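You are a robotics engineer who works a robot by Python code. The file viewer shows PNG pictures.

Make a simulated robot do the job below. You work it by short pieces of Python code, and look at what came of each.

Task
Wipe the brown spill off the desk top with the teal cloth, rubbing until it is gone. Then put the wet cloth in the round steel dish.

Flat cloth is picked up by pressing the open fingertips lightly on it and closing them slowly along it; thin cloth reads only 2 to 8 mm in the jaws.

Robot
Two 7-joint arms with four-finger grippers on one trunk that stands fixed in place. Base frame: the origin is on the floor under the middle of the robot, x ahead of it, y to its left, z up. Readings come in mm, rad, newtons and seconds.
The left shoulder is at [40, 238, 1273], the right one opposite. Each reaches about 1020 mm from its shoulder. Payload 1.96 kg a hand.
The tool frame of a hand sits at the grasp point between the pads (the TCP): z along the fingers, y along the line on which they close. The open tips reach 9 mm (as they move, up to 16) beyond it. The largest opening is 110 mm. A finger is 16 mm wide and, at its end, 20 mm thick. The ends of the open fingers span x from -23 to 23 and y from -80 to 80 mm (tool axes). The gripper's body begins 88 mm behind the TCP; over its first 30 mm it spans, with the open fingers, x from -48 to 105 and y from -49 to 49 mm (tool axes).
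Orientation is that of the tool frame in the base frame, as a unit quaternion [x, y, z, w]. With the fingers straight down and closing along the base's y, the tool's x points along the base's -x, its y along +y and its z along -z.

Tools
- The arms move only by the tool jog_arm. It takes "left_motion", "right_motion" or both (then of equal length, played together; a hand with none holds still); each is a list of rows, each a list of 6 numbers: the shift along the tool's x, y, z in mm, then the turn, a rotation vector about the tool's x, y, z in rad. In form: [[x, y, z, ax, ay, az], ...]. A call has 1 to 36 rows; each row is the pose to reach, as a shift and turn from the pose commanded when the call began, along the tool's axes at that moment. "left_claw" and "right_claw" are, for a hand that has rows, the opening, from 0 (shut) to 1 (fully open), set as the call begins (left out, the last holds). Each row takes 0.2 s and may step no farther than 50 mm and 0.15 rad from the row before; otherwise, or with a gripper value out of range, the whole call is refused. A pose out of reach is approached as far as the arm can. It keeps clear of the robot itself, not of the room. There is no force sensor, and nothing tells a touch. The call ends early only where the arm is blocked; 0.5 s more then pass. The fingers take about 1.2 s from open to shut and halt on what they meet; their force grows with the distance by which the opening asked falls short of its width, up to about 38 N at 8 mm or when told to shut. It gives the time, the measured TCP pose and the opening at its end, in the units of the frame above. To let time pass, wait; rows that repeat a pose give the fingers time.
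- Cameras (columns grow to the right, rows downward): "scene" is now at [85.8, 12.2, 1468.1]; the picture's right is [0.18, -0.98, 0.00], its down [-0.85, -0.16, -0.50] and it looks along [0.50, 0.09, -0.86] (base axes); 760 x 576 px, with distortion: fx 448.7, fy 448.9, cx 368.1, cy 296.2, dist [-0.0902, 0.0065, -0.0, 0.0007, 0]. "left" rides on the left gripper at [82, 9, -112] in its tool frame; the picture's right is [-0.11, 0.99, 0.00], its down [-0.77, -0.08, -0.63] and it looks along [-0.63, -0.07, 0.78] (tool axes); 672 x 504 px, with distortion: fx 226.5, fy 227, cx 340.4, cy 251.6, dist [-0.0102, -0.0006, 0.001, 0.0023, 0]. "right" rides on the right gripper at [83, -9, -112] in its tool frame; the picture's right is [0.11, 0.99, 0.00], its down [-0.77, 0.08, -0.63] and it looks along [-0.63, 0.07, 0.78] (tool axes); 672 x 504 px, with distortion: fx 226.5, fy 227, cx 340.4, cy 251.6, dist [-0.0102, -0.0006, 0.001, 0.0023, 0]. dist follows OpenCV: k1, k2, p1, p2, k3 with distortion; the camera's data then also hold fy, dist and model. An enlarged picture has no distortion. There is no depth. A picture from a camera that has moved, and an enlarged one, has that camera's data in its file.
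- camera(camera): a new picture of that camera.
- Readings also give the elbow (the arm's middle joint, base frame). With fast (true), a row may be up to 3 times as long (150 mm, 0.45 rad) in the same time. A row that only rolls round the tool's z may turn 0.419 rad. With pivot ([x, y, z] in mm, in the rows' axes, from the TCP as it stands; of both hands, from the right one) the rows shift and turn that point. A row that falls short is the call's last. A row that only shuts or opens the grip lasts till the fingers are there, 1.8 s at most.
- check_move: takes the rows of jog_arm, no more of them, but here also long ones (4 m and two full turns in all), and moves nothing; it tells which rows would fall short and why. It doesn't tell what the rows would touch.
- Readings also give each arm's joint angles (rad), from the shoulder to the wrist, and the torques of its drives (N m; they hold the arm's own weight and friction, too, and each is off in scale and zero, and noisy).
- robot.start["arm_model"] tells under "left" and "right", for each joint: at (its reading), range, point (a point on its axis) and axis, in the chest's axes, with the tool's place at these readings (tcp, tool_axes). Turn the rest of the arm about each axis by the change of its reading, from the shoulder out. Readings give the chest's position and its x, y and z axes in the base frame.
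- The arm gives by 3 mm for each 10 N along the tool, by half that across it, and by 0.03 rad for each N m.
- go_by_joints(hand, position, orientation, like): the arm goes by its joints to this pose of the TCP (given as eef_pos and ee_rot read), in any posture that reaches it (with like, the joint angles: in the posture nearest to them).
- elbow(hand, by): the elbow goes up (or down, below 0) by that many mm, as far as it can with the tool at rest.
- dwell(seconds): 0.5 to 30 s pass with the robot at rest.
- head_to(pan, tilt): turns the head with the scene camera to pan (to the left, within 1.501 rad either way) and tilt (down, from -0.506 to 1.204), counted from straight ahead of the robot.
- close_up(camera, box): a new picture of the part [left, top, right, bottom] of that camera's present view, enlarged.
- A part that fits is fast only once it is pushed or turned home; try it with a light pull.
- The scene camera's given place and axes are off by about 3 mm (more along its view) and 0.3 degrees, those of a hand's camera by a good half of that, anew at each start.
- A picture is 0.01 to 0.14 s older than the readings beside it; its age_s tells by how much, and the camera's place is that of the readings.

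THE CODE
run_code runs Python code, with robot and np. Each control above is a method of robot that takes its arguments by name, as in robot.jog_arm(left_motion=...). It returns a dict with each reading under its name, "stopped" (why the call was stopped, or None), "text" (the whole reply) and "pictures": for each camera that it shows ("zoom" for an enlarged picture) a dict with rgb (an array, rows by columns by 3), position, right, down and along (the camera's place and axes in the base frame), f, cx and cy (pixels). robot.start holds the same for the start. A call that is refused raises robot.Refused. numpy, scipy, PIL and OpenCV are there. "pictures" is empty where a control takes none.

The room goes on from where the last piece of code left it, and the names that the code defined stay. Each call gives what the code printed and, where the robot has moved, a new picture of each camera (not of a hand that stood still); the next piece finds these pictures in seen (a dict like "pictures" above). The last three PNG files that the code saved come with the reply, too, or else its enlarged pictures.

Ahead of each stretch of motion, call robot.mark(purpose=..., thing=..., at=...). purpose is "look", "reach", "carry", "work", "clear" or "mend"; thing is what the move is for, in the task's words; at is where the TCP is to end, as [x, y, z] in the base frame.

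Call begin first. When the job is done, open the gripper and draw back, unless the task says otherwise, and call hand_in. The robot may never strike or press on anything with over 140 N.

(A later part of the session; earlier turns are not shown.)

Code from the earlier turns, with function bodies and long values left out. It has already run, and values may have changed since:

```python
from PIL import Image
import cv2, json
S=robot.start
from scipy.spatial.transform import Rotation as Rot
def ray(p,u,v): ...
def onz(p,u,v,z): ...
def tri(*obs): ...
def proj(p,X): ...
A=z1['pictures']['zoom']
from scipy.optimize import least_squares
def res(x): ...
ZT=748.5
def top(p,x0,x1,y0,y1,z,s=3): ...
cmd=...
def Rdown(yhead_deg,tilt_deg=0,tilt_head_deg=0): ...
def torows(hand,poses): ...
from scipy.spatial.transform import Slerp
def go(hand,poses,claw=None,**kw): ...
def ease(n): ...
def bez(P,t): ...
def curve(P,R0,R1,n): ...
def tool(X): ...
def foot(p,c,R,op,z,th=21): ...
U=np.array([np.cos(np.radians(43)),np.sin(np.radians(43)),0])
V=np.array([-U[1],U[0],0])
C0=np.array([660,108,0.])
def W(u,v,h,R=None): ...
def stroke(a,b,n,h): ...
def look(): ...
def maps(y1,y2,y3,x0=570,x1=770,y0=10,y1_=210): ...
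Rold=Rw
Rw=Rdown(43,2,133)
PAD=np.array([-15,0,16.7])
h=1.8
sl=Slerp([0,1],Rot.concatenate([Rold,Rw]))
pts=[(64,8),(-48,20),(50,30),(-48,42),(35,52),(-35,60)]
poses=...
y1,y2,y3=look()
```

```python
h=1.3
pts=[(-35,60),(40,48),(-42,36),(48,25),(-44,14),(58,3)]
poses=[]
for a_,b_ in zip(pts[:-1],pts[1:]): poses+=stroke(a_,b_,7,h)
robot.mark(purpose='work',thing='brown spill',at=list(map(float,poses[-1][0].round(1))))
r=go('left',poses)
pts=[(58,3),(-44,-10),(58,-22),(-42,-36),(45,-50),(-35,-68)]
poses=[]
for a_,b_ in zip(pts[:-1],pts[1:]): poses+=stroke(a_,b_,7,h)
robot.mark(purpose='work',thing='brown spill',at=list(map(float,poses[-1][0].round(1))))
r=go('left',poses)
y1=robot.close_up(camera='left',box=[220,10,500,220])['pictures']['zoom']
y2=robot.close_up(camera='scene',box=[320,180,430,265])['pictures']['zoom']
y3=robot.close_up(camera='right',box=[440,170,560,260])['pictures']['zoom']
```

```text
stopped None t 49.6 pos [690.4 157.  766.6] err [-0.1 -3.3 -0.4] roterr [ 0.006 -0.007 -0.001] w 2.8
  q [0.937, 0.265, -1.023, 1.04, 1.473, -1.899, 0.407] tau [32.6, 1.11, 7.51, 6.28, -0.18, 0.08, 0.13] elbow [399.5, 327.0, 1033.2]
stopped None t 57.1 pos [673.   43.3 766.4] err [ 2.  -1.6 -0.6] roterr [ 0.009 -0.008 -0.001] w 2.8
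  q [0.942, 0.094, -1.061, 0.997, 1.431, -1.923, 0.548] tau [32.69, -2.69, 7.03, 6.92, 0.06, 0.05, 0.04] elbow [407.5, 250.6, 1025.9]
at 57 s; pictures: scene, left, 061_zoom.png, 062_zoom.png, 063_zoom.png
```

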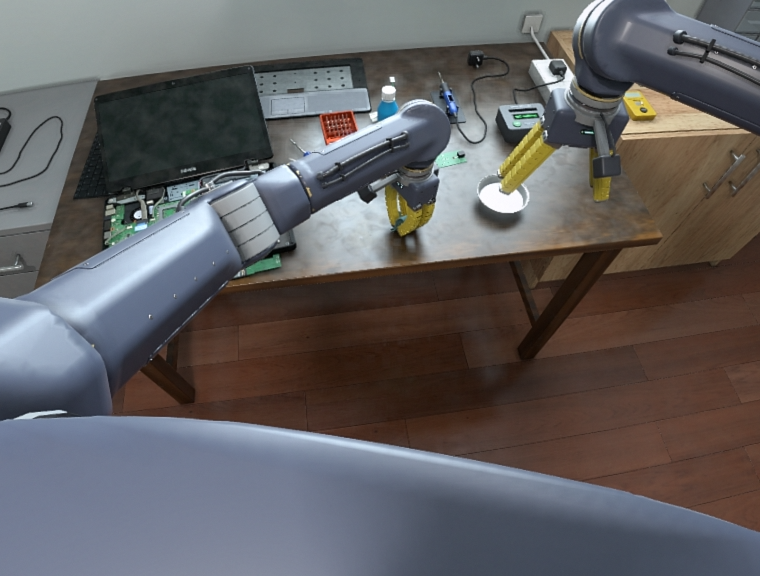

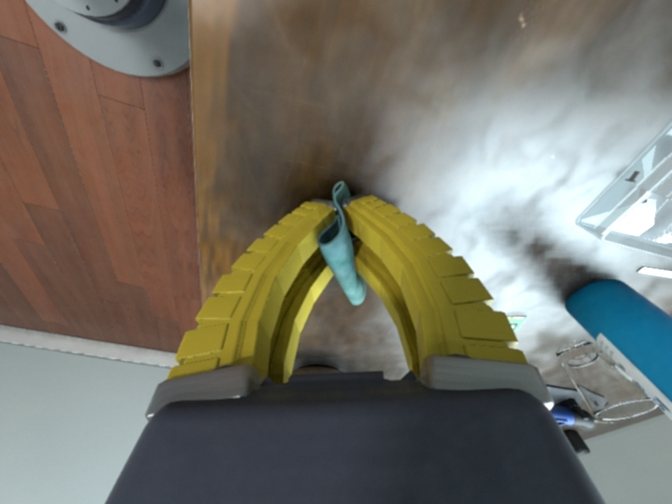

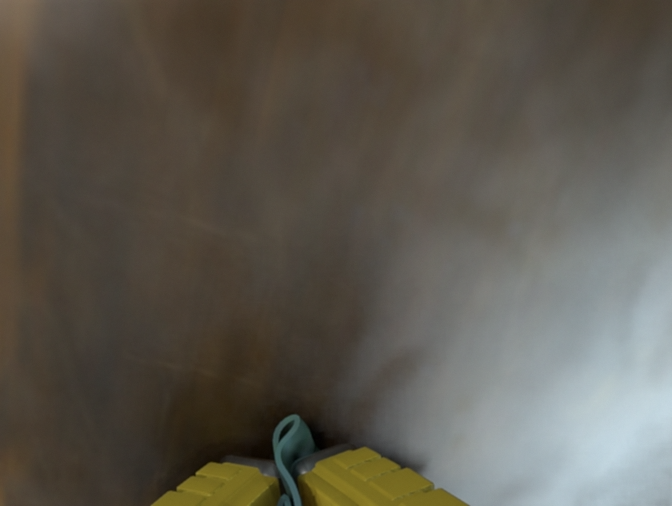

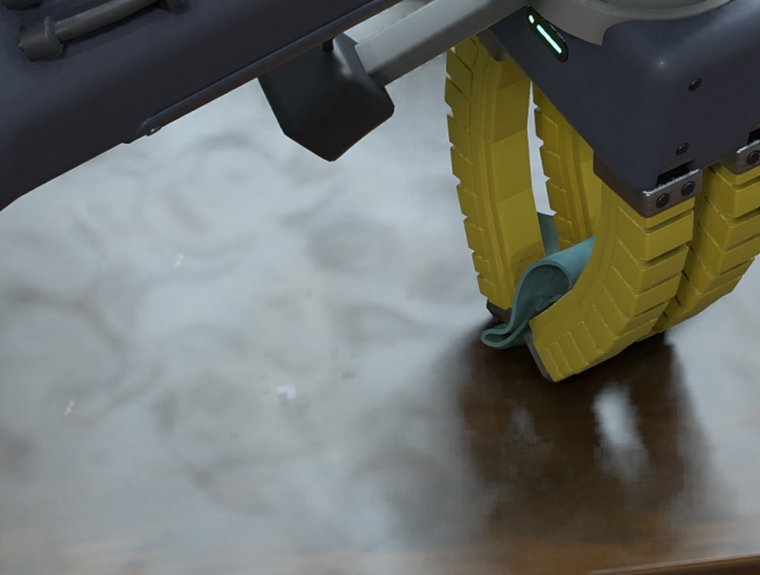

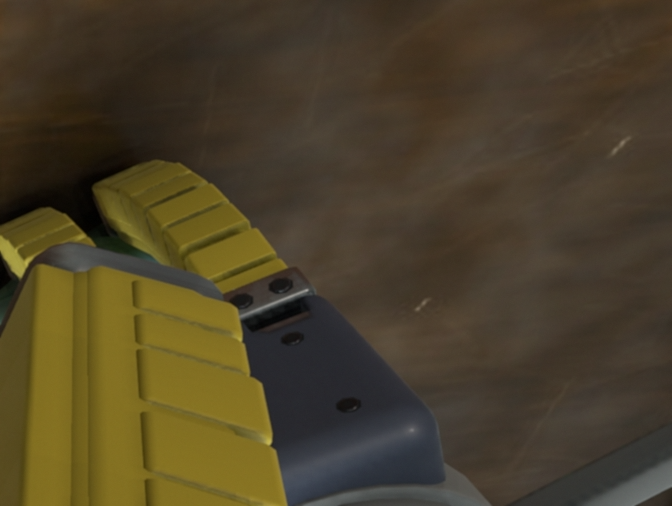

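```python
def rawtop(p,x0=560,x1=770,y0=10,y1_=220,s=3):
    xs=np.arange(x1,x0,-1/s);ys=np.arange(y1_,y0,-1/s)
    Y,X=np.meshgrid(ys,xs)
    P_=np.stack([X.ravel(),Y.ravel(),np.full(X.size,ZT)],1)
    uv=proj(p,P_).reshape(X.shape+(2,)).astype(np.float32)
    return cv2.remap(np.ascontiguousarray(p['rgb']),uv[...,0],uv[...,1],cv2.INTER_LINEAR).astype(np.float32)
def tint(p):
    im=cv2.GaussianBlur(rawtop(p),(0,0),1.5)
    t=(im[...,0]-im[...,2])/(im.sum(2)/3+5)
    o=cv2.applyColorMap(np.clip((t+0.12)/0.18*255,0,255).astype(np.uint8),cv2.COLORMAP_JET)[...,::-1].copy()
    px=lambda X:(int((220-X[1])*3),int((770-X[0])*3))
    for u in(-50,0,50):
        for v in(-50,0,50):
            q=px(C0+u*U+v*V);cv2.circle(o,q,2,(0,0,0),-1);cv2.putText(o,f'{u},{v}',q,0,.4,(0,0,0),1)
    return o
def con(p): return np.clip((rawtop(p)-110)*3,0,255).astype(np.uint8)
Image.fromarray(np.concatenate([np.concatenate([tint(A),tint(y2)],1),np.concatenate([con(A),con(y2)],1)],0)).save('t1.png')
```

```text
at 57 s; pictures: t1.png
```

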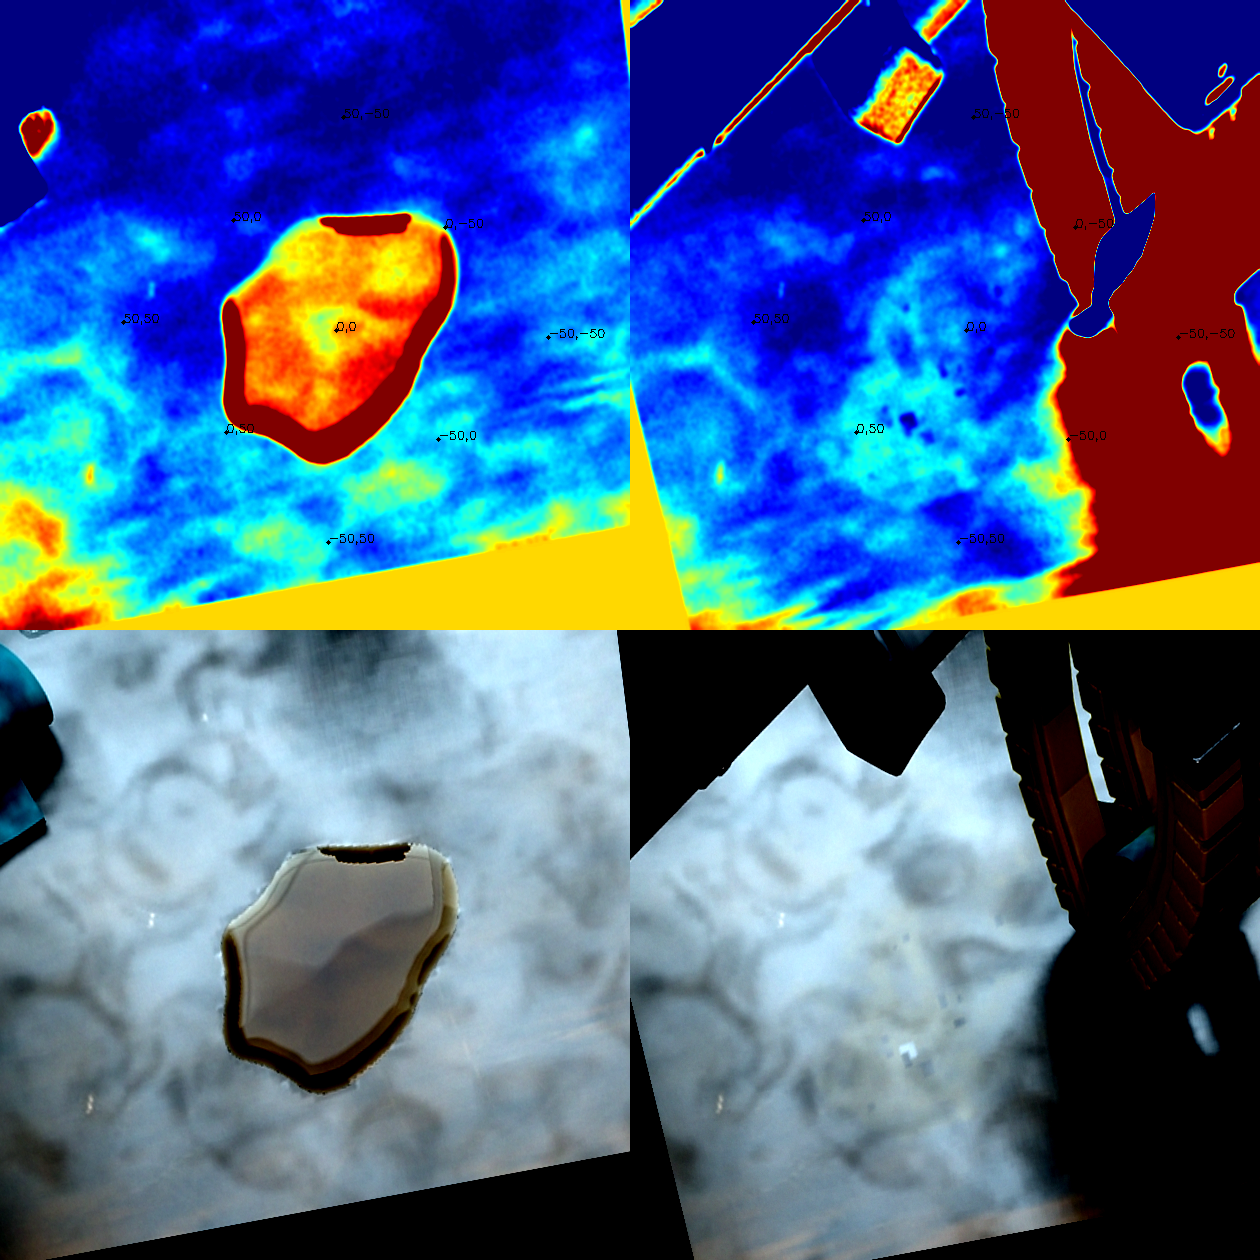

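```python
h=0.8
pts=[(-35,-68),(40,-32),(-40,-10),(45,8),(-45,24),(40,38),(-42,52)]
poses=[]
for a_,b_ in zip(pts[:-1],pts[1:]): poses+=stroke(a_,b_,6,h)
robot.mark(purpose='work',thing='brown spill',at=list(map(float,poses[-1][0].round(1))))
r=go('left',poses)
pts=[(-42,52),(35,48),(-45,34),(42,22),(-42,8),(45,-14),(-30,-72)]
poses=[]
for a_,b_ in zip(pts[:-1],pts[1:]): poses+=stroke(a_,b_,6,h)
robot.mark(purpose='work',thing='brown spill',at=list(map(float,poses[-1][0].round(1))))
r=go('left',poses)
y2old=y2
y2=robot.close_up(camera='scene',box=[320,180,430,265])['pictures']['zoom']
Image.fromarray(np.concatenate([np.concatenate([tint(y2old),tint(y2)],1),np.concatenate([con(y2old),con(y2)],1)],0)).save('t1.png')
Image.fromarray(y2['rgb']).save('t2.png')
```

```text
stopped None t 64.6 pos [583.  127.2 767.1] err [-1.  -0.7  0.6] roterr [ 0.011 -0.011 -0.001] w 2.8
  q [0.805, 0.38, -1.077, 1.496, 1.543, -2.058, 0.78] tau [27.55, 1.4, 8.61, 6.36, 0.19, 0.01, 0.18] elbow [356.2, 375.0, 990.0]
stopped None t 72.2 pos [677.5  43.3 766.3] err [ 0.2 -2.1 -0.2] roterr [ 0.009 -0.008 -0.001] w 2.8
  q [0.946, 0.08, -1.049, 0.969, 1.419, -1.918, 0.529] tau [32.59, -2.58, 6.97, 7.52, -0.16, 0.11, 0.18] elbow [408.8, 243.4, 1028.3]
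at 72 s; pictures: scene, left, t1.png, t2.png
```

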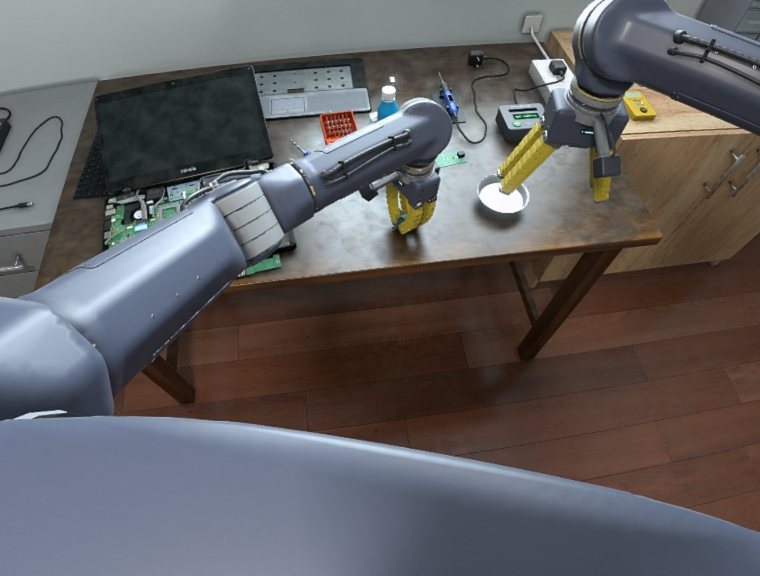

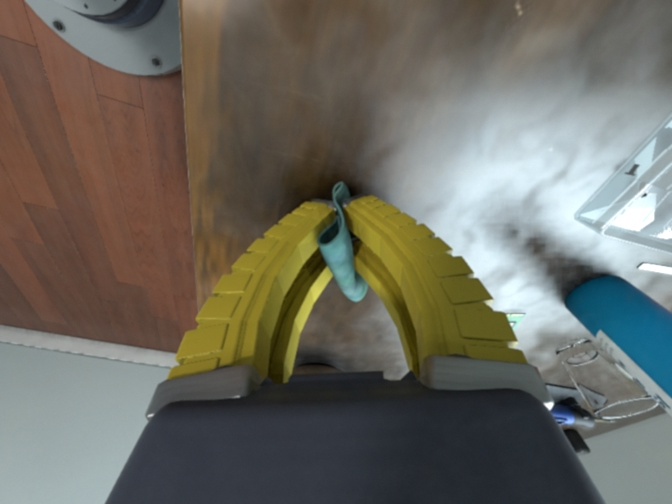

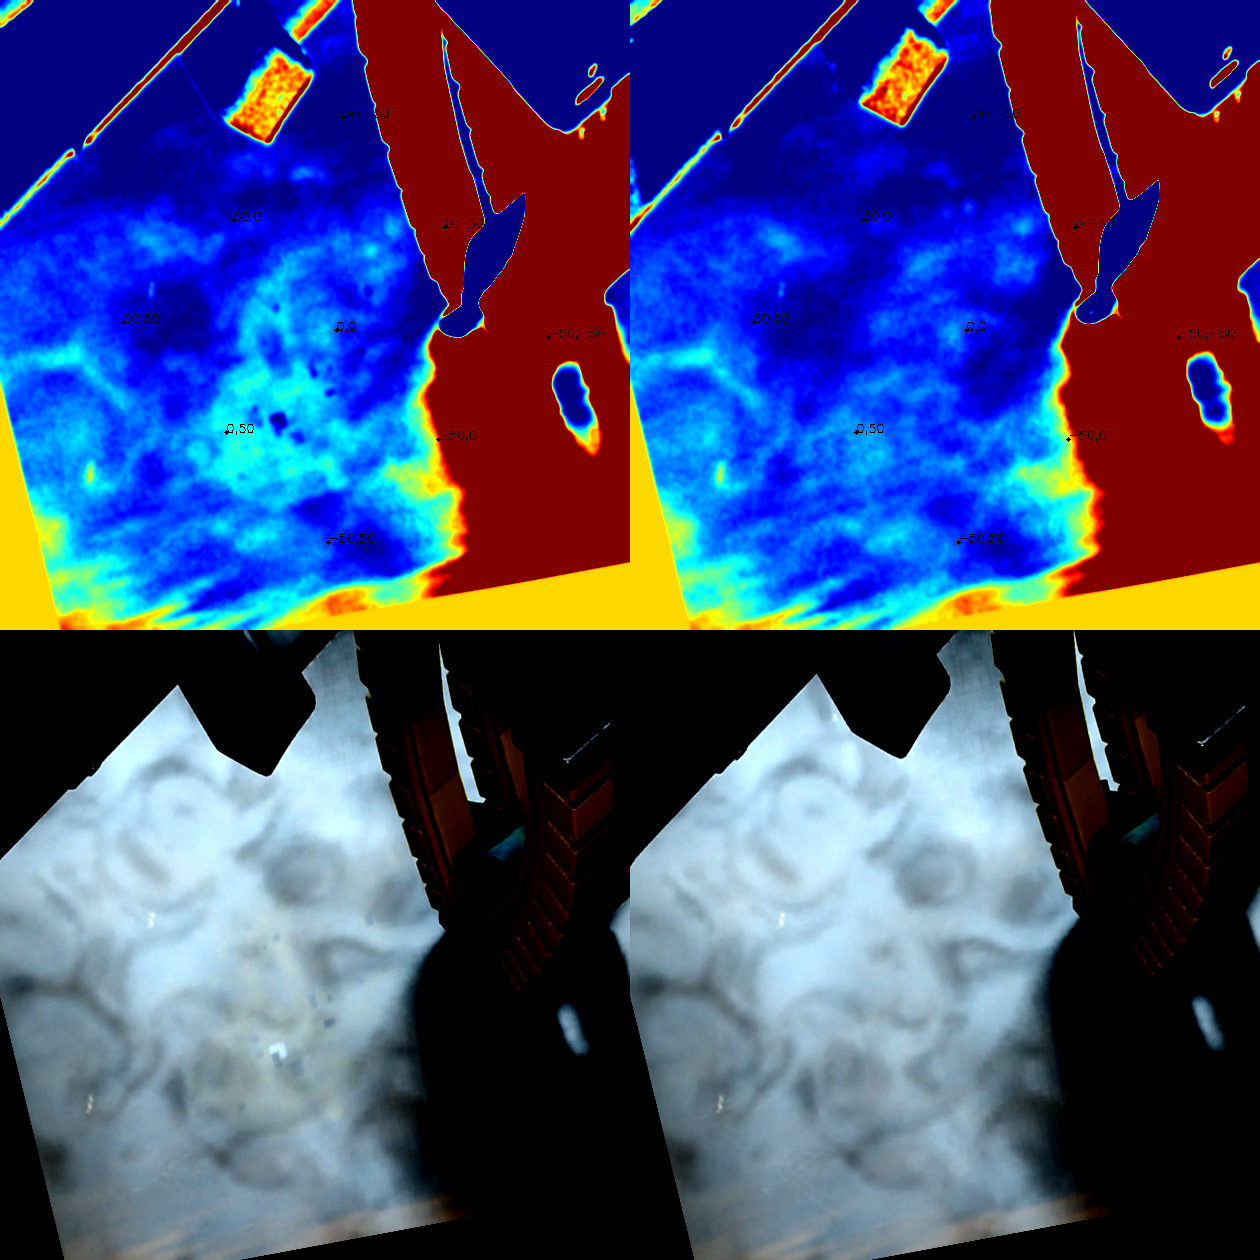

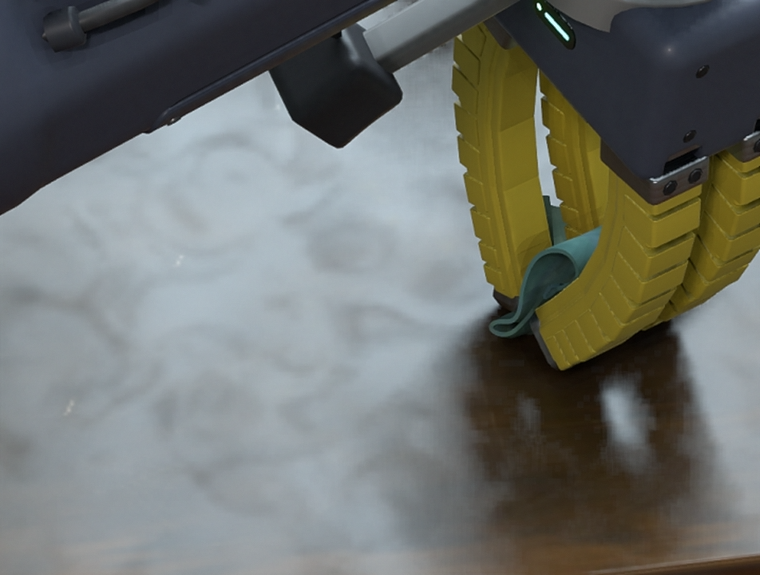

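```python
def tv(p,s=3):
    im=cv2.GaussianBlur(rawtop(p),(0,0),s)
    return ((im[...,0]+im[...,1])/2-im[...,2])/(im.sum(2)/3+5)
def show(d,lo,hi):
    o=cv2.applyColorMap(np.clip((d-lo)/(hi-lo)*255,0,255).astype(np.uint8),cv2.COLORMAP_JET)[...,::-1].copy()
    px=lambda X:(int((220-X[1])*3),int((770-X[0])*3))
    for u in(-50,0,50):
        for v in(-50,0,50):
            q=px(C0+u*U+v*V);cv2.circle(o,q,2,(0,0,0),-1);cv2.putText(o,f'{u},{v}',q,0,.4,(0,0,0),1)
    return o
def gm(p,s=3):
    im=cv2.GaussianBlur(rawtop(p),(0,0),s)
    return (im[...,1]-0.45*im[...,0]-0.55*im[...,2])/(im.sum(2)/3+5)
Image.fromarray(np.concatenate([np.concatenate([show(tv(y2old)-tv(y2),-0.01,0.04),show(tv(y2)-tv(A),-0.03,0.02)],1),
   np.concatenate([show(gm(y2old),0,0.04),show(gm(y2),0,0.04)],1)],0)).save('t1.png')
```

```text
at 72 s; pictures: t1.png
```

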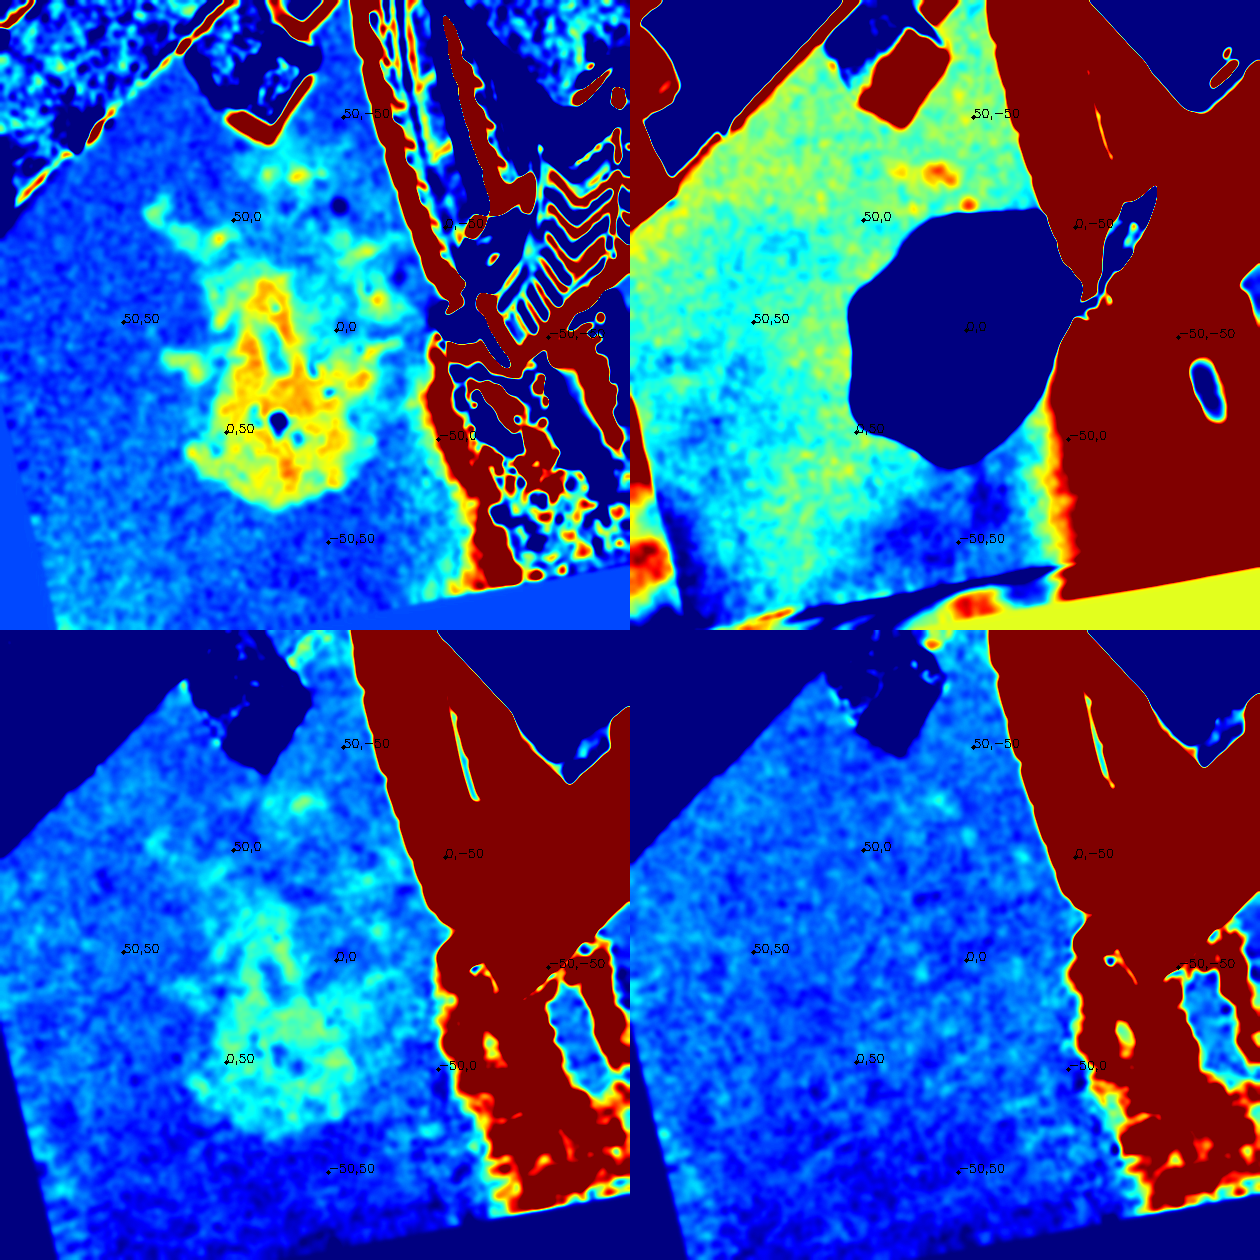

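```python
h=0.8
pts=[(-30,-72),(50,-48),(-38,-38),(62,-28),(-36,-22),(66,-14)]
poses=[]
for a_,b_ in zip(pts[:-1],pts[1:]): poses+=stroke(a_,b_,6,h)
robot.mark(purpose='work',thing='brown spill',at=list(map(float,poses[-1][0].round(1))))
r=go('left',poses)
y2b=robot.close_up(camera='scene',box=[330,180,440,265])['pictures']['zoom']
Image.fromarray(np.concatenate([np.concatenate([show(gm(y2b),0,0.04),show(tv(y2b)-tv(A),-0.03,0.02)],1),np.concatenate([con(A),con(y2b)],1)],0)).save('t1.png')
Image.fromarray(y2b['rgb']).save('t2.png')
y3=robot.close_up(camera='right',box=[440,170,560,260])['pictures']['zoom']
Image.fromarray(y3['rgb']).save('t3.png')
```

```text
stopped None t 78.7 pos [708.3 149.1 766. ] err [ 0.3 -4.2 -0.5] roterr [ 0.007 -0.01  -0.001] w 2.8
  q [0.953, 0.208, -0.977, 0.932, 1.422, -1.883, 0.34] tau [33.34, 0.71, 6.46, 7.08, -0.23, 0.01, 0.24] elbow [407.4, 301.9, 1034.4]
at 79 s; pictures: scene, left, t1.png, t2.png, t3.png
```

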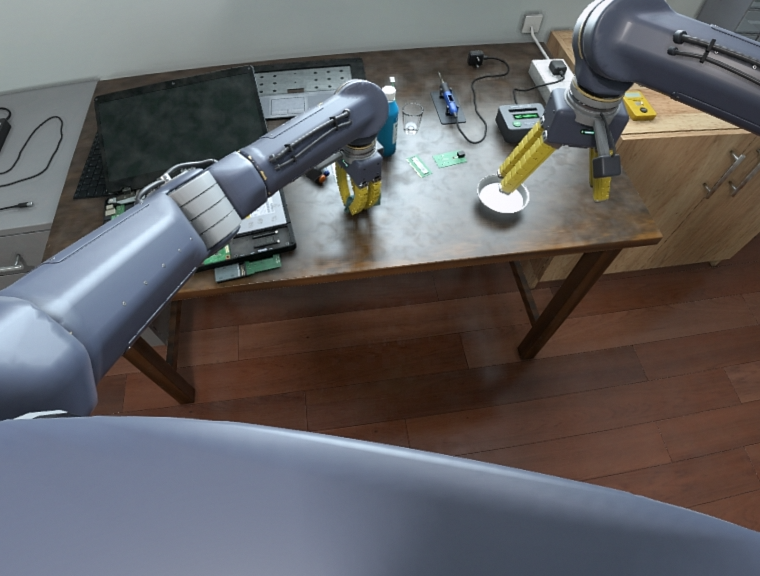

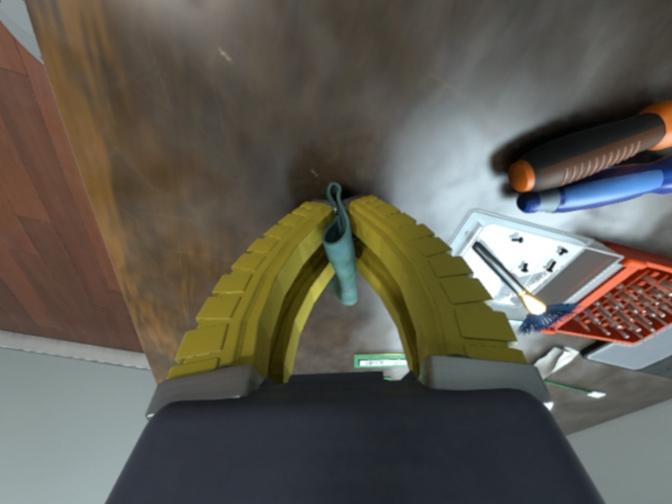

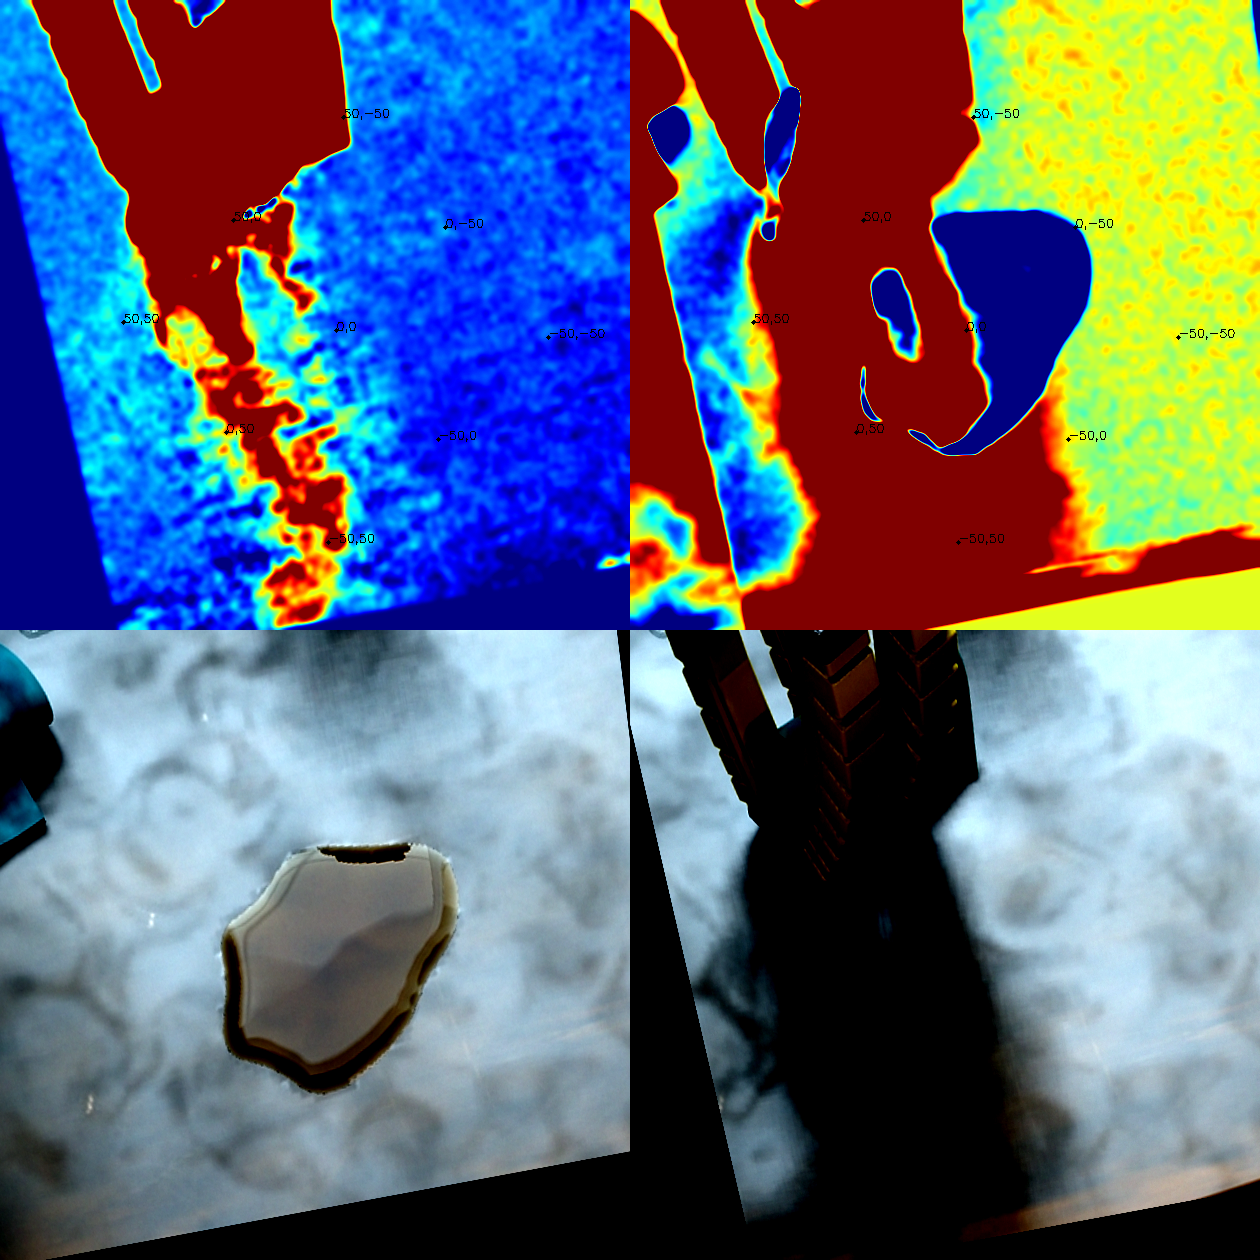

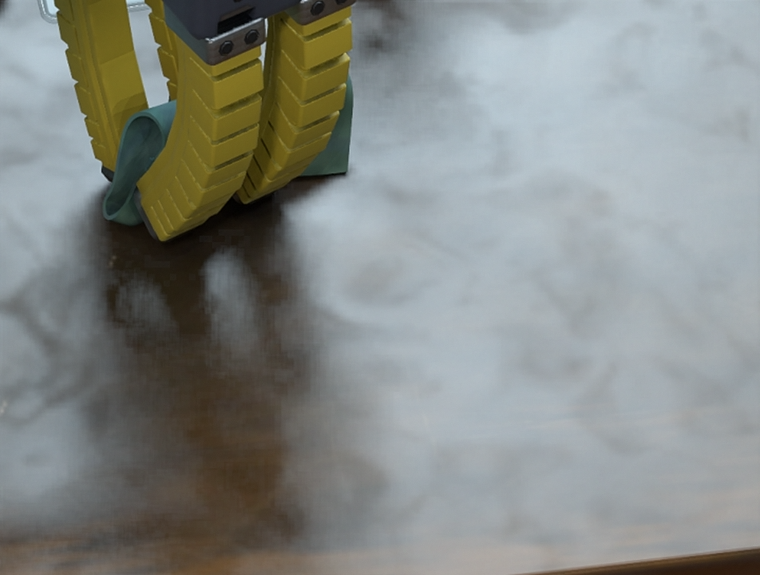

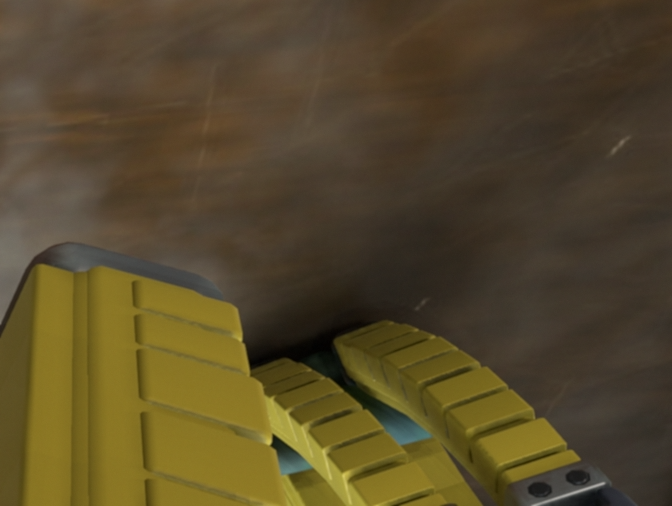

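```python
AM=S['arm_model']['left'];CH=np.array(S['chest position'])
def fk(q):
    pts=[np.array(p,float) for p in AM['point']]+[np.array(AM['tcp'],float)]
    T=np.eye(4);out=[]
    for i in range(7):
        out.append((T@np.r_[pts[i],1])[:3]+CH)
        R=Rot.from_rotvec(np.array(AM['axis'][i])*(q[i]-AM['at'][i])).as_matrix()
        M=np.eye(4);M[:3,:3]=R;M[:3,3]=pts[i]-R@pts[i];T=T@M
    out.append((T@np.r_[pts[7],1])[:3]+CH)
    return np.array(out),Rot.from_matrix(T[:3,:3]@np.array(AM['tool_axes']).T)
q0=np.array(r['left_joint angles']);print(fk(q0)[0].round(0))
def ik(p,R,q0):
    f=lambda q:np.r_[fk(q)[0][-1]-p,300*(fk(q)[1]*R.inv()).as_rotvec(),2*(q-q0)]
    lo,hi=np.array(AM['range']).T
    return least_squares(f,q0,bounds=(lo,hi)).x
pr,Rr0=cmd['right']
RH=[pr+Rr0.apply([x,y,z]) for x in(-23,23) for y,z in[(80,9),(72,-20),(62,-55),(52,-88)]]+[pr+Rr0.apply([x,49,z]) for x in(-48,48) for z in(-88,-120,-160,-220)]+[pr+Rr0.apply([105,15,-110])]
def segd(P,a,b):
    t=np.clip((P-a)@(b-a)/((b-a)@(b-a)),0,1);return np.linalg.norm(P-a-t*(b-a))
DC=np.array([780,-147.5,0])
def dishpose(tilt,th,yh,ztip):
    R=Rdown(yh,tilt,th)
    p=DC-R.apply([-11,0,14]);p[2]=ztip-R.apply([23,0,16])[2]
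    return p,R
for tilt,th,yh in[(26,-35,55),(28,-47,43),(30,-55,43),(32,-60,43),(34,-65,43),(36,-70,43)]:
    p,R=dishpose(tilt,th,yh,780);q=ik(p,R,q0);J=fk(q)[0]
    d=min(min(segd(X,J[3],J[5]),segd(X,J[5],J[7])) for X in RH)
    print(tilt,th,yh,p.round(0),q.round(2),'elbow',J[3].round(0),'wrist',J[5].round(0),'clear',round(d),robot.check_move(left_motion=torows('left',[([710,120,830],Rw),(p+[0,0,40],R),(p,R)]))['text'])
```

```text
[[  40.  161. 1273.]
 [  40.  238. 1273.]
 [ 145.  266. 1198.]
 [ 408.  303. 1034.]
 [ 513.  266. 1006.]
 [ 711.  143.  995.]
 [ 710.  145.  940.]
 [ 707.  150.  767.]]
26 -35 55 [ 767. -138.  804.] [ 1.03 -0.19 -1.05  0.65  1.05 -1.2   0.47] elbow [ 416.  128. 1066.] wrist [ 685.  -81. 1009.] clear 57 every row is in reach
28 -47 43 [ 769. -136.  805.] [ 1.03 -0.16 -1.01  0.64  1.15 -1.16  0.15] elbow [ 418.  139. 1064.] wrist [ 696.  -57. 1006.] clear 81 every row is in reach
30 -55 43 [ 769. -135.  805.] [ 1.02 -0.16 -0.96  0.61  1.22 -1.14  0.06] elbow [ 419.  143. 1063.] wrist [ 704.  -42. 1003.] clear 95 every row is in reach
32 -60 43 [ 770. -134.  805.] [ 1.02 -0.15 -0.92  0.59  1.27 -1.13 -0.01] elbow [ 419.  145. 1062.] wrist [709. -30. 999.] clear 104 every row is in reach
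34 -65 43 [ 770. -134.  805.] [ 1.02 -0.16 -0.88  0.54  1.34 -1.13 -0.1 ] elbow [ 420.  143. 1065.] wrist [716. -19. 994.] clear 115 every row is in reach
36 -70 43 [ 770. -134.  805.] [ 1.04 -0.18 -0.83  0.45  1.42 -1.13 -0.2 ] elbow [ 422.  137. 1073.] wrist [725.  -8. 990.] clear 125 every row is in reach
at 79 s; pictures: scene
```

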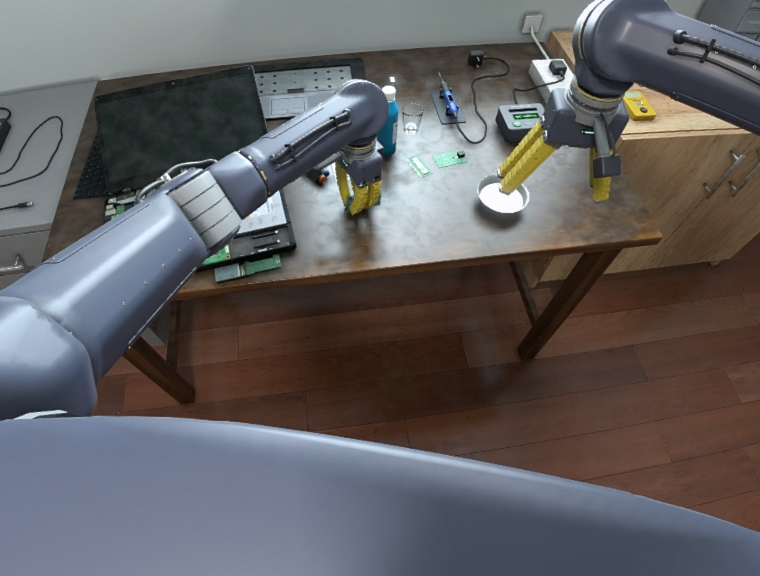

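```python
pd,Rd=dishpose(28,-50,43,780)
p0,R0=cmd['left']
hov=pd+[0,0,38]
poses=curve([p0,p0+[0,-10,90],[745,-40,860],hov],R0,Rd,13)
print(robot.check_move(left_motion=torows('left',poses))['text'])
robot.mark(purpose='carry',thing='teal cloth',at=list(map(float,hov.round(1))))
r=go('left',poses)
y1=robot.close_up(camera='left',box=[220,90,470,320])['pictures']['zoom']
y2=robot.close_up(camera='scene',box=[440,130,560,235])['pictures']['zoom']
y3=robot.close_up(camera='right',box=[280,190,410,300])['pictures']['zoom']
```

```text
every row is in reach
stopped None t 81.8 pos [ 768.7 -137.8  841.1] err [-0.4 -2.4 -1.8] roterr [ 0.005 -0.006 -0.003] w 2.8
  q [1.026, -0.152, -0.916, 0.728, 1.136, -1.292, 0.201] tau [34.02, -6.18, 4.73, 9.23, -0.03, 0.64, 0.13] elbow [422.8, 145.7, 1064.0]
at 82 s; pictures: scene, left, 082_zoom.png, 083_zoom.png, 084_zoom.png
```

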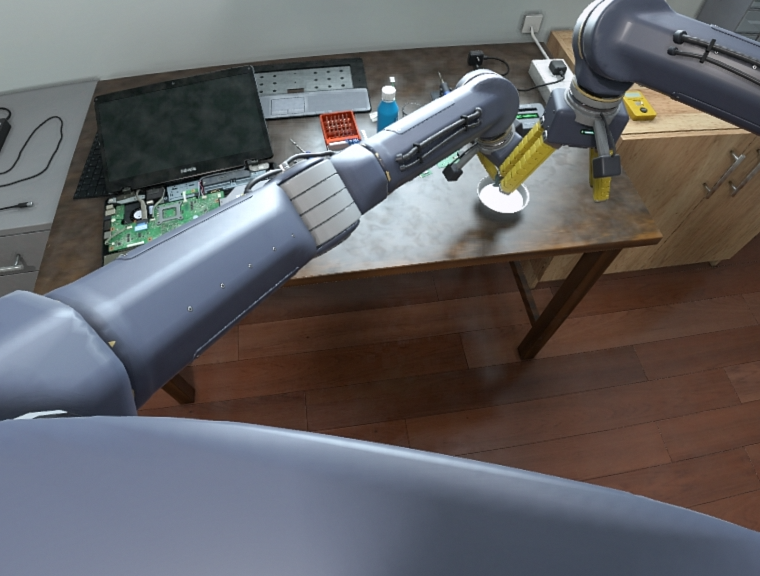

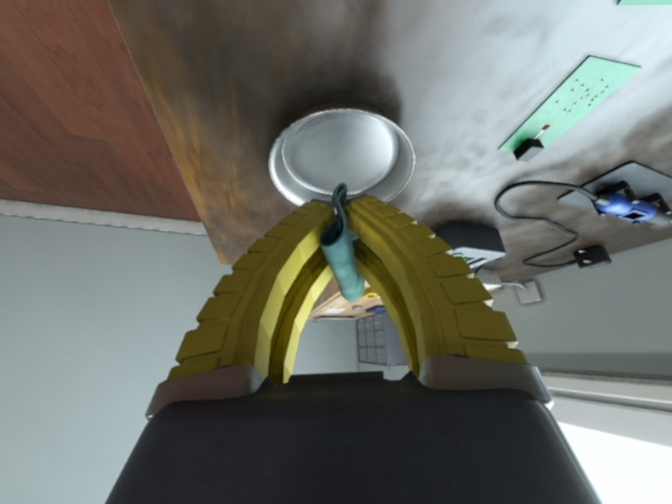

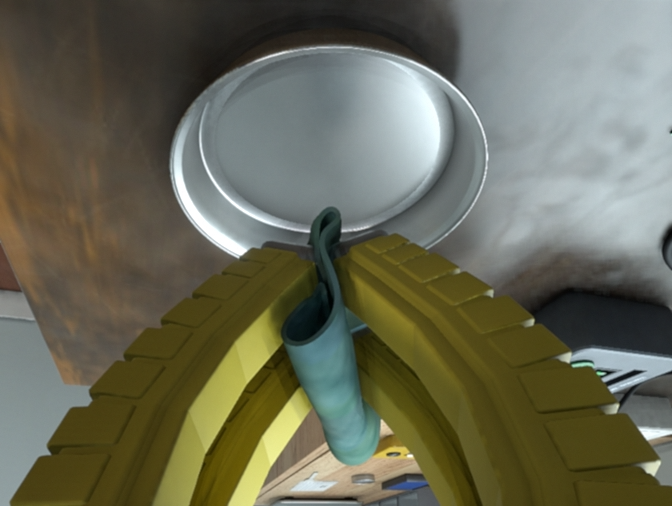

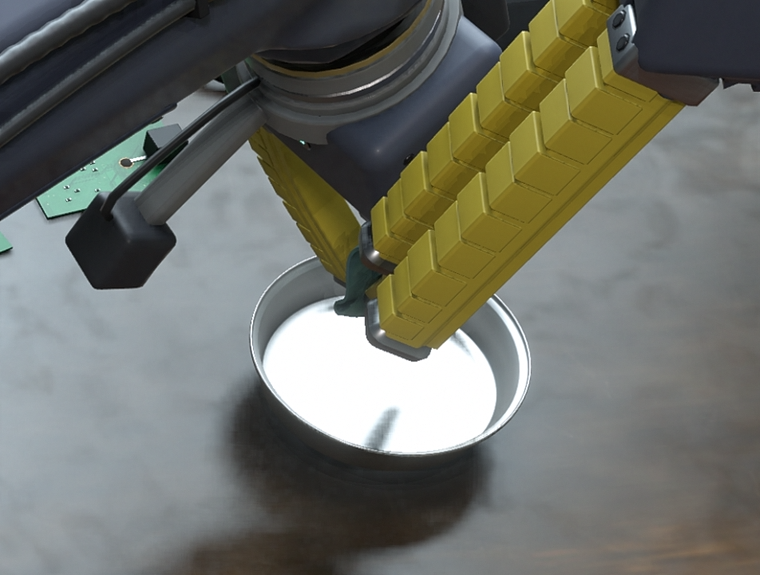

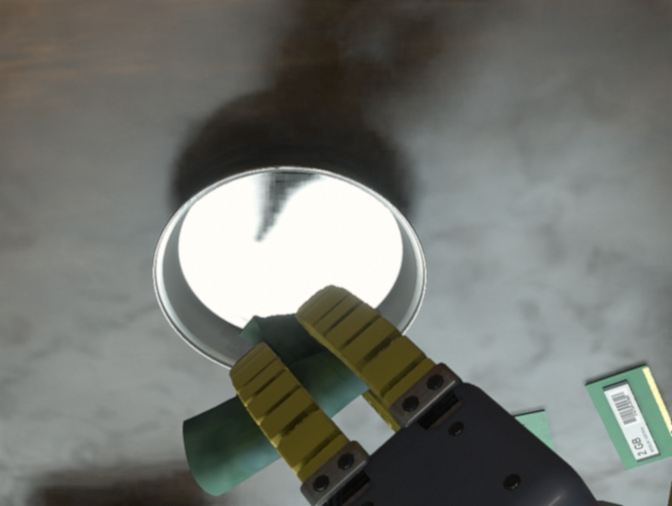

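```python
pts=[(171,170),(488,157),(330,45),(215,80),(440,75),(225,247),(445,235)]
XY=np.array([onz(y1,u,v,777.5)[:2] for u,v in pts])
f2=least_squares(lambda x:np.hypot(*(XY-x[:2]).T)-x[2],[780,-147,55]);print(f2.x,f2.fun.round(1))
P=np.array(r['left_eef_pos']);Rm=Rot.from_quat(r['left_ee_rot'])
def clr(p,R,w):
    best=1e9
    for z in np.arange(16.5,-40,-2):
        yo=w/2+18+(16.5-z)*(0.28 if w>30 else 0.55)
        for x in(-23,23):
            for y in(-yo,yo):
                X=p+R.apply([x,y,z]);rr=np.hypot(*(X[:2]-DC[:2]))
                d=np.hypot(rr-54,X[2]-777.5) if X[2]>777.5 else 53-(777.5-X[2])*0.2-rr
                best=min(best,d)
    return round(best,1)
for zt in(780,775,770,765):
    p,R=dishpose(28,-50,43,zt);print(zt,p.round(1),[clr(p,R,w) for w in(3,33,40,46,55)])
    for n,t in{'+x end':(32,0,11),'-x end low':(-50,0,23),'-x end top':(-56,0,-7)}.items():
        X=p+R.apply(t);print('   ',n,(X-DC).round(0),round(float(np.hypot(*(X-DC)[:2]))))
```

```text
[ 780.72556707 -148.08086472   54.69797043] [ 0.3  0.1 -0.4  0.6 -0.4 -0.5  0.3]
780 [ 769.1 -135.4  804.9] [np.float64(16.0), np.float64(8.6), np.float64(6.3), np.float64(4.3), np.float64(1.1)]
    +x end [-27.  29. 780.] 39
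    -x end low [ 26. -28. 808.] 39
    -x end top [ 21. -21. 837.] 30
775 [ 769.1 -135.4  799.9] [np.float64(12.9), np.float64(6.0), np.float64(3.5), np.float64(1.1), np.float64(-2.6)]
    +x end [-27.  29. 775.] 39
    -x end low [ 26. -28. 803.] 39
    -x end top [ 21. -21. 832.] 30
770 [ 769.1 -135.4  794.9] [np.float64(9.7), np.float64(3.0), np.float64(0.3), np.float64(-2.0), np.float64(-5.7)]
    +x end [-27.  29. 770.] 39
    -x end low [ 26. -28. 798.] 39
    -x end top [ 21. -21. 827.] 30
765 [ 769.1 -135.4  789.9] [np.float64(6.5), np.float64(0.6), np.float64(-2.1), np.float64(-4.4), np.float64(-8.7)]
    +x end [-27.  29. 765.] 39
    -x end low [ 26. -28. 793.] 39
    -x end top [ 21. -21. 822.] 30
at 82 s; pictures: none, as the robot has not moved
```

```python
pd,Rd=dishpose(28,-50,43,778)
pd=pd+[0.6,0.8,0.8]
p0,R0=cmd['left']
robot.mark(purpose='carry',thing='teal cloth',at=list(map(float,pd.round(1))))
r=go('left',curve([p0,pd],R0,Rd,4))
robot.mark(purpose='clear',thing='teal cloth',at=list(map(float,pd.round(1))))
r=go('left',[cmd['left']]*2,claw=0.38)
y1=robot.close_up(camera='left',box=[220,120,470,340])['pictures']['zoom']
y2=robot.close_up(camera='scene',box=[450,150,550,235])['pictures']['zoom']
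y3=robot.close_up(camera='right',box=[285,200,395,290])['pictures']['zoom']
```

```text
stopped None t 83.5 pos [ 769.6 -136.7  802.4] err [-0.1 -2.1 -1.3] roterr [ 0.001 -0.005 -0.004] w 2.8
  q [1.011, -0.183, -0.916, 0.606, 1.112, -1.176, 0.094] tau [34.03, -6.81, 4.06, 8.59, 0.02, 0.57, 0.16] elbow [417.2, 132.4, 1062.1]
stopped None t 84.5 pos [ 769.6 -136.8  802.5] err [-0.1 -2.2 -1.2] roterr [ 0.001 -0.005 -0.004] w 42.7
  q [1.011, -0.183, -0.918, 0.607, 1.11, -1.176, 0.096] tau [34.9, -7.02, 4.3, 8.78, 0.05, 0.64, 0.21] elbow [417.2, 132.4, 1062.1]
at 85 s; pictures: scene, left, 088_zoom.png, 089_zoom.png, 090_zoom.png
```

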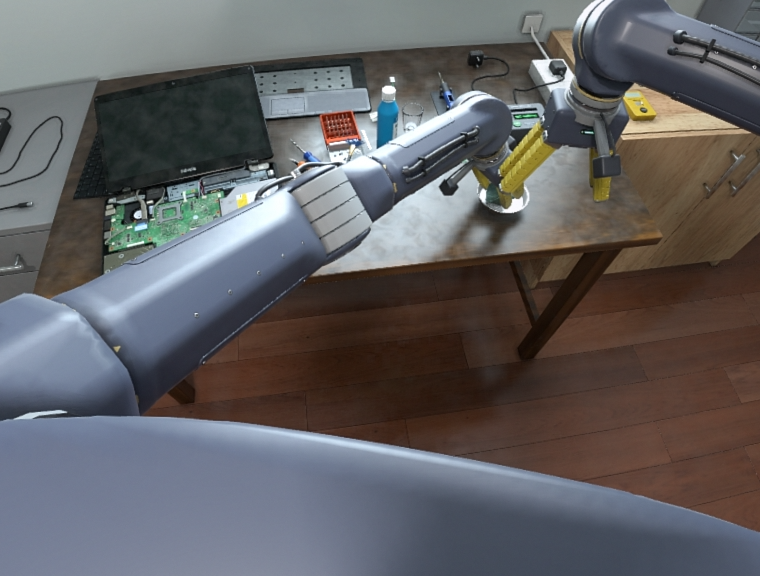

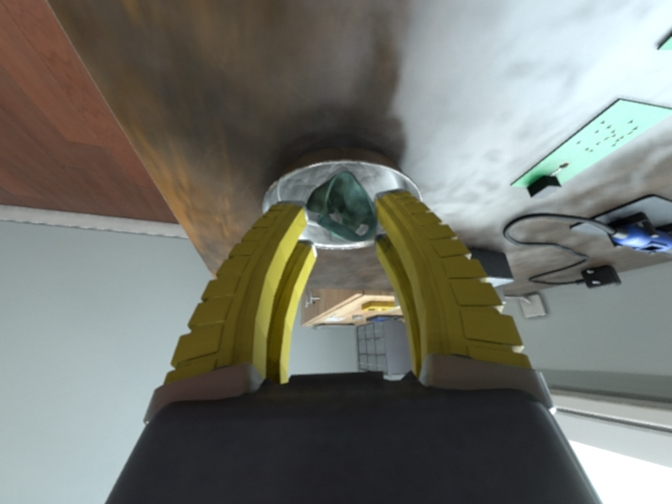

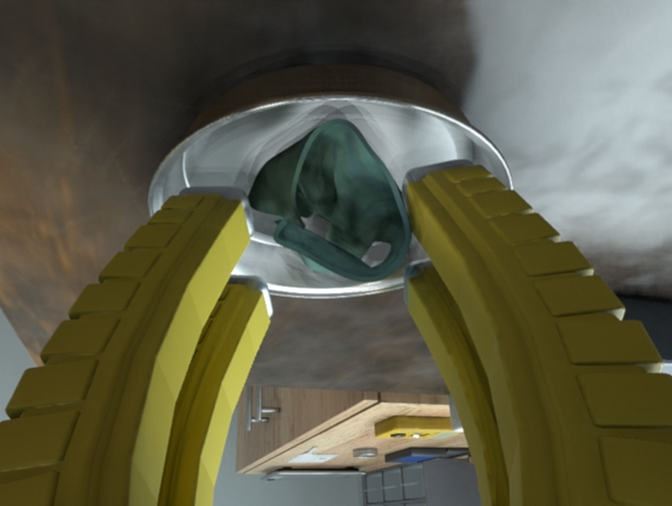

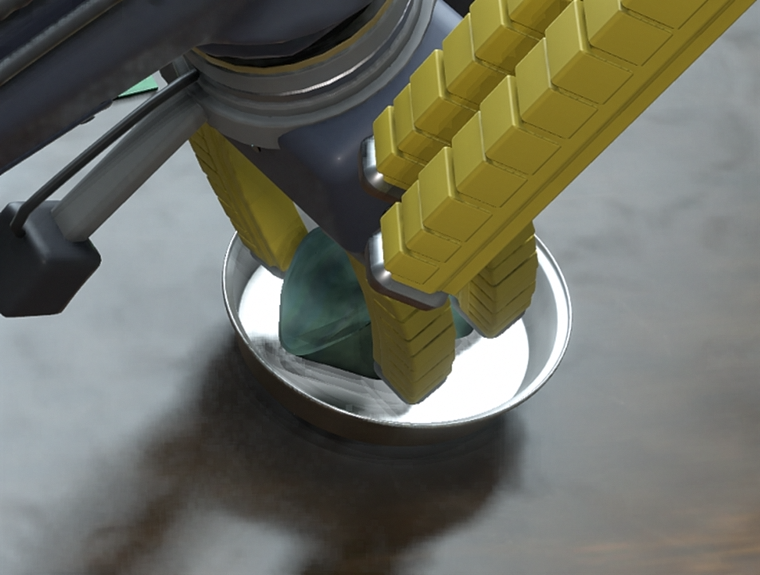

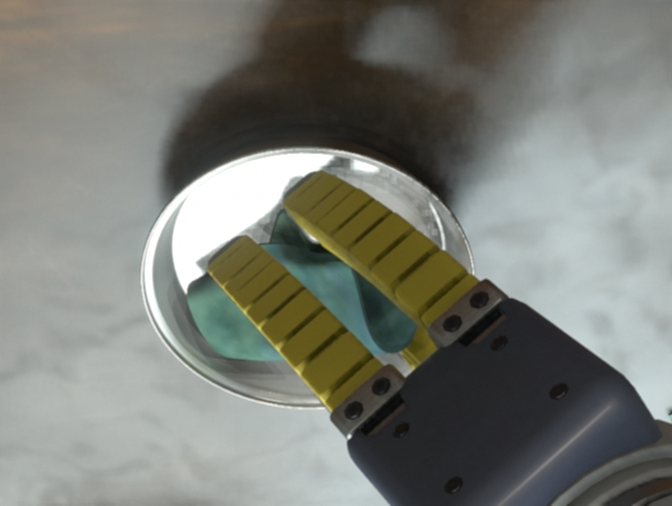

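```python
p0,R0=cmd['left']
up=p0+[-6,7,38]
end=np.array([620,240,950.])
robot.mark(purpose='clear',thing='teal cloth',at=list(map(float,up.round(1))))
r=go('left',curve([p0,up],R0,R0,3))
poses=curve([up,up+[-35,55,75],end],R0,Rdown(60),11)
print(robot.check_move(left_motion=torows('left',poses))['text'])
robot.mark(purpose='clear',thing='teal cloth',at=list(map(float,end)))
r=go('left',poses,claw=1.0)
y2c=robot.close_up(camera='scene',box=[320,180,430,265])['pictures']['zoom']
y3=robot.close_up(camera='right',box=[285,200,395,290])['pictures']['zoom']
y4=robot.close_up(camera='scene',box=[455,160,545,235])['pictures']['zoom']
```

```text
stopped None t 85.6 pos [ 763.7 -128.7  841.6] err [ 0.  -1.1 -0.1] roterr [ 0.003 -0.01  -0.003] w 42.7
  q [1.005, -0.11, -0.935, 0.817, 1.145, -1.319, 0.25] tau [34.43, -5.34, 5.27, 8.08, -0.07, 0.49, 0.13] elbow [423.3, 163.5, 1054.6]
every row is in reach
Traceback (most recent call last):
  File "code28", line 10, in <module>
    r=go('left',poses,claw=1.0)
  File "code7", line 7, in go
    r=robot.jog_arm(**args,**kw)
Refused: row 7 steps farther than a row can; nothing moved
at 86 s; pictures: scene, left
```

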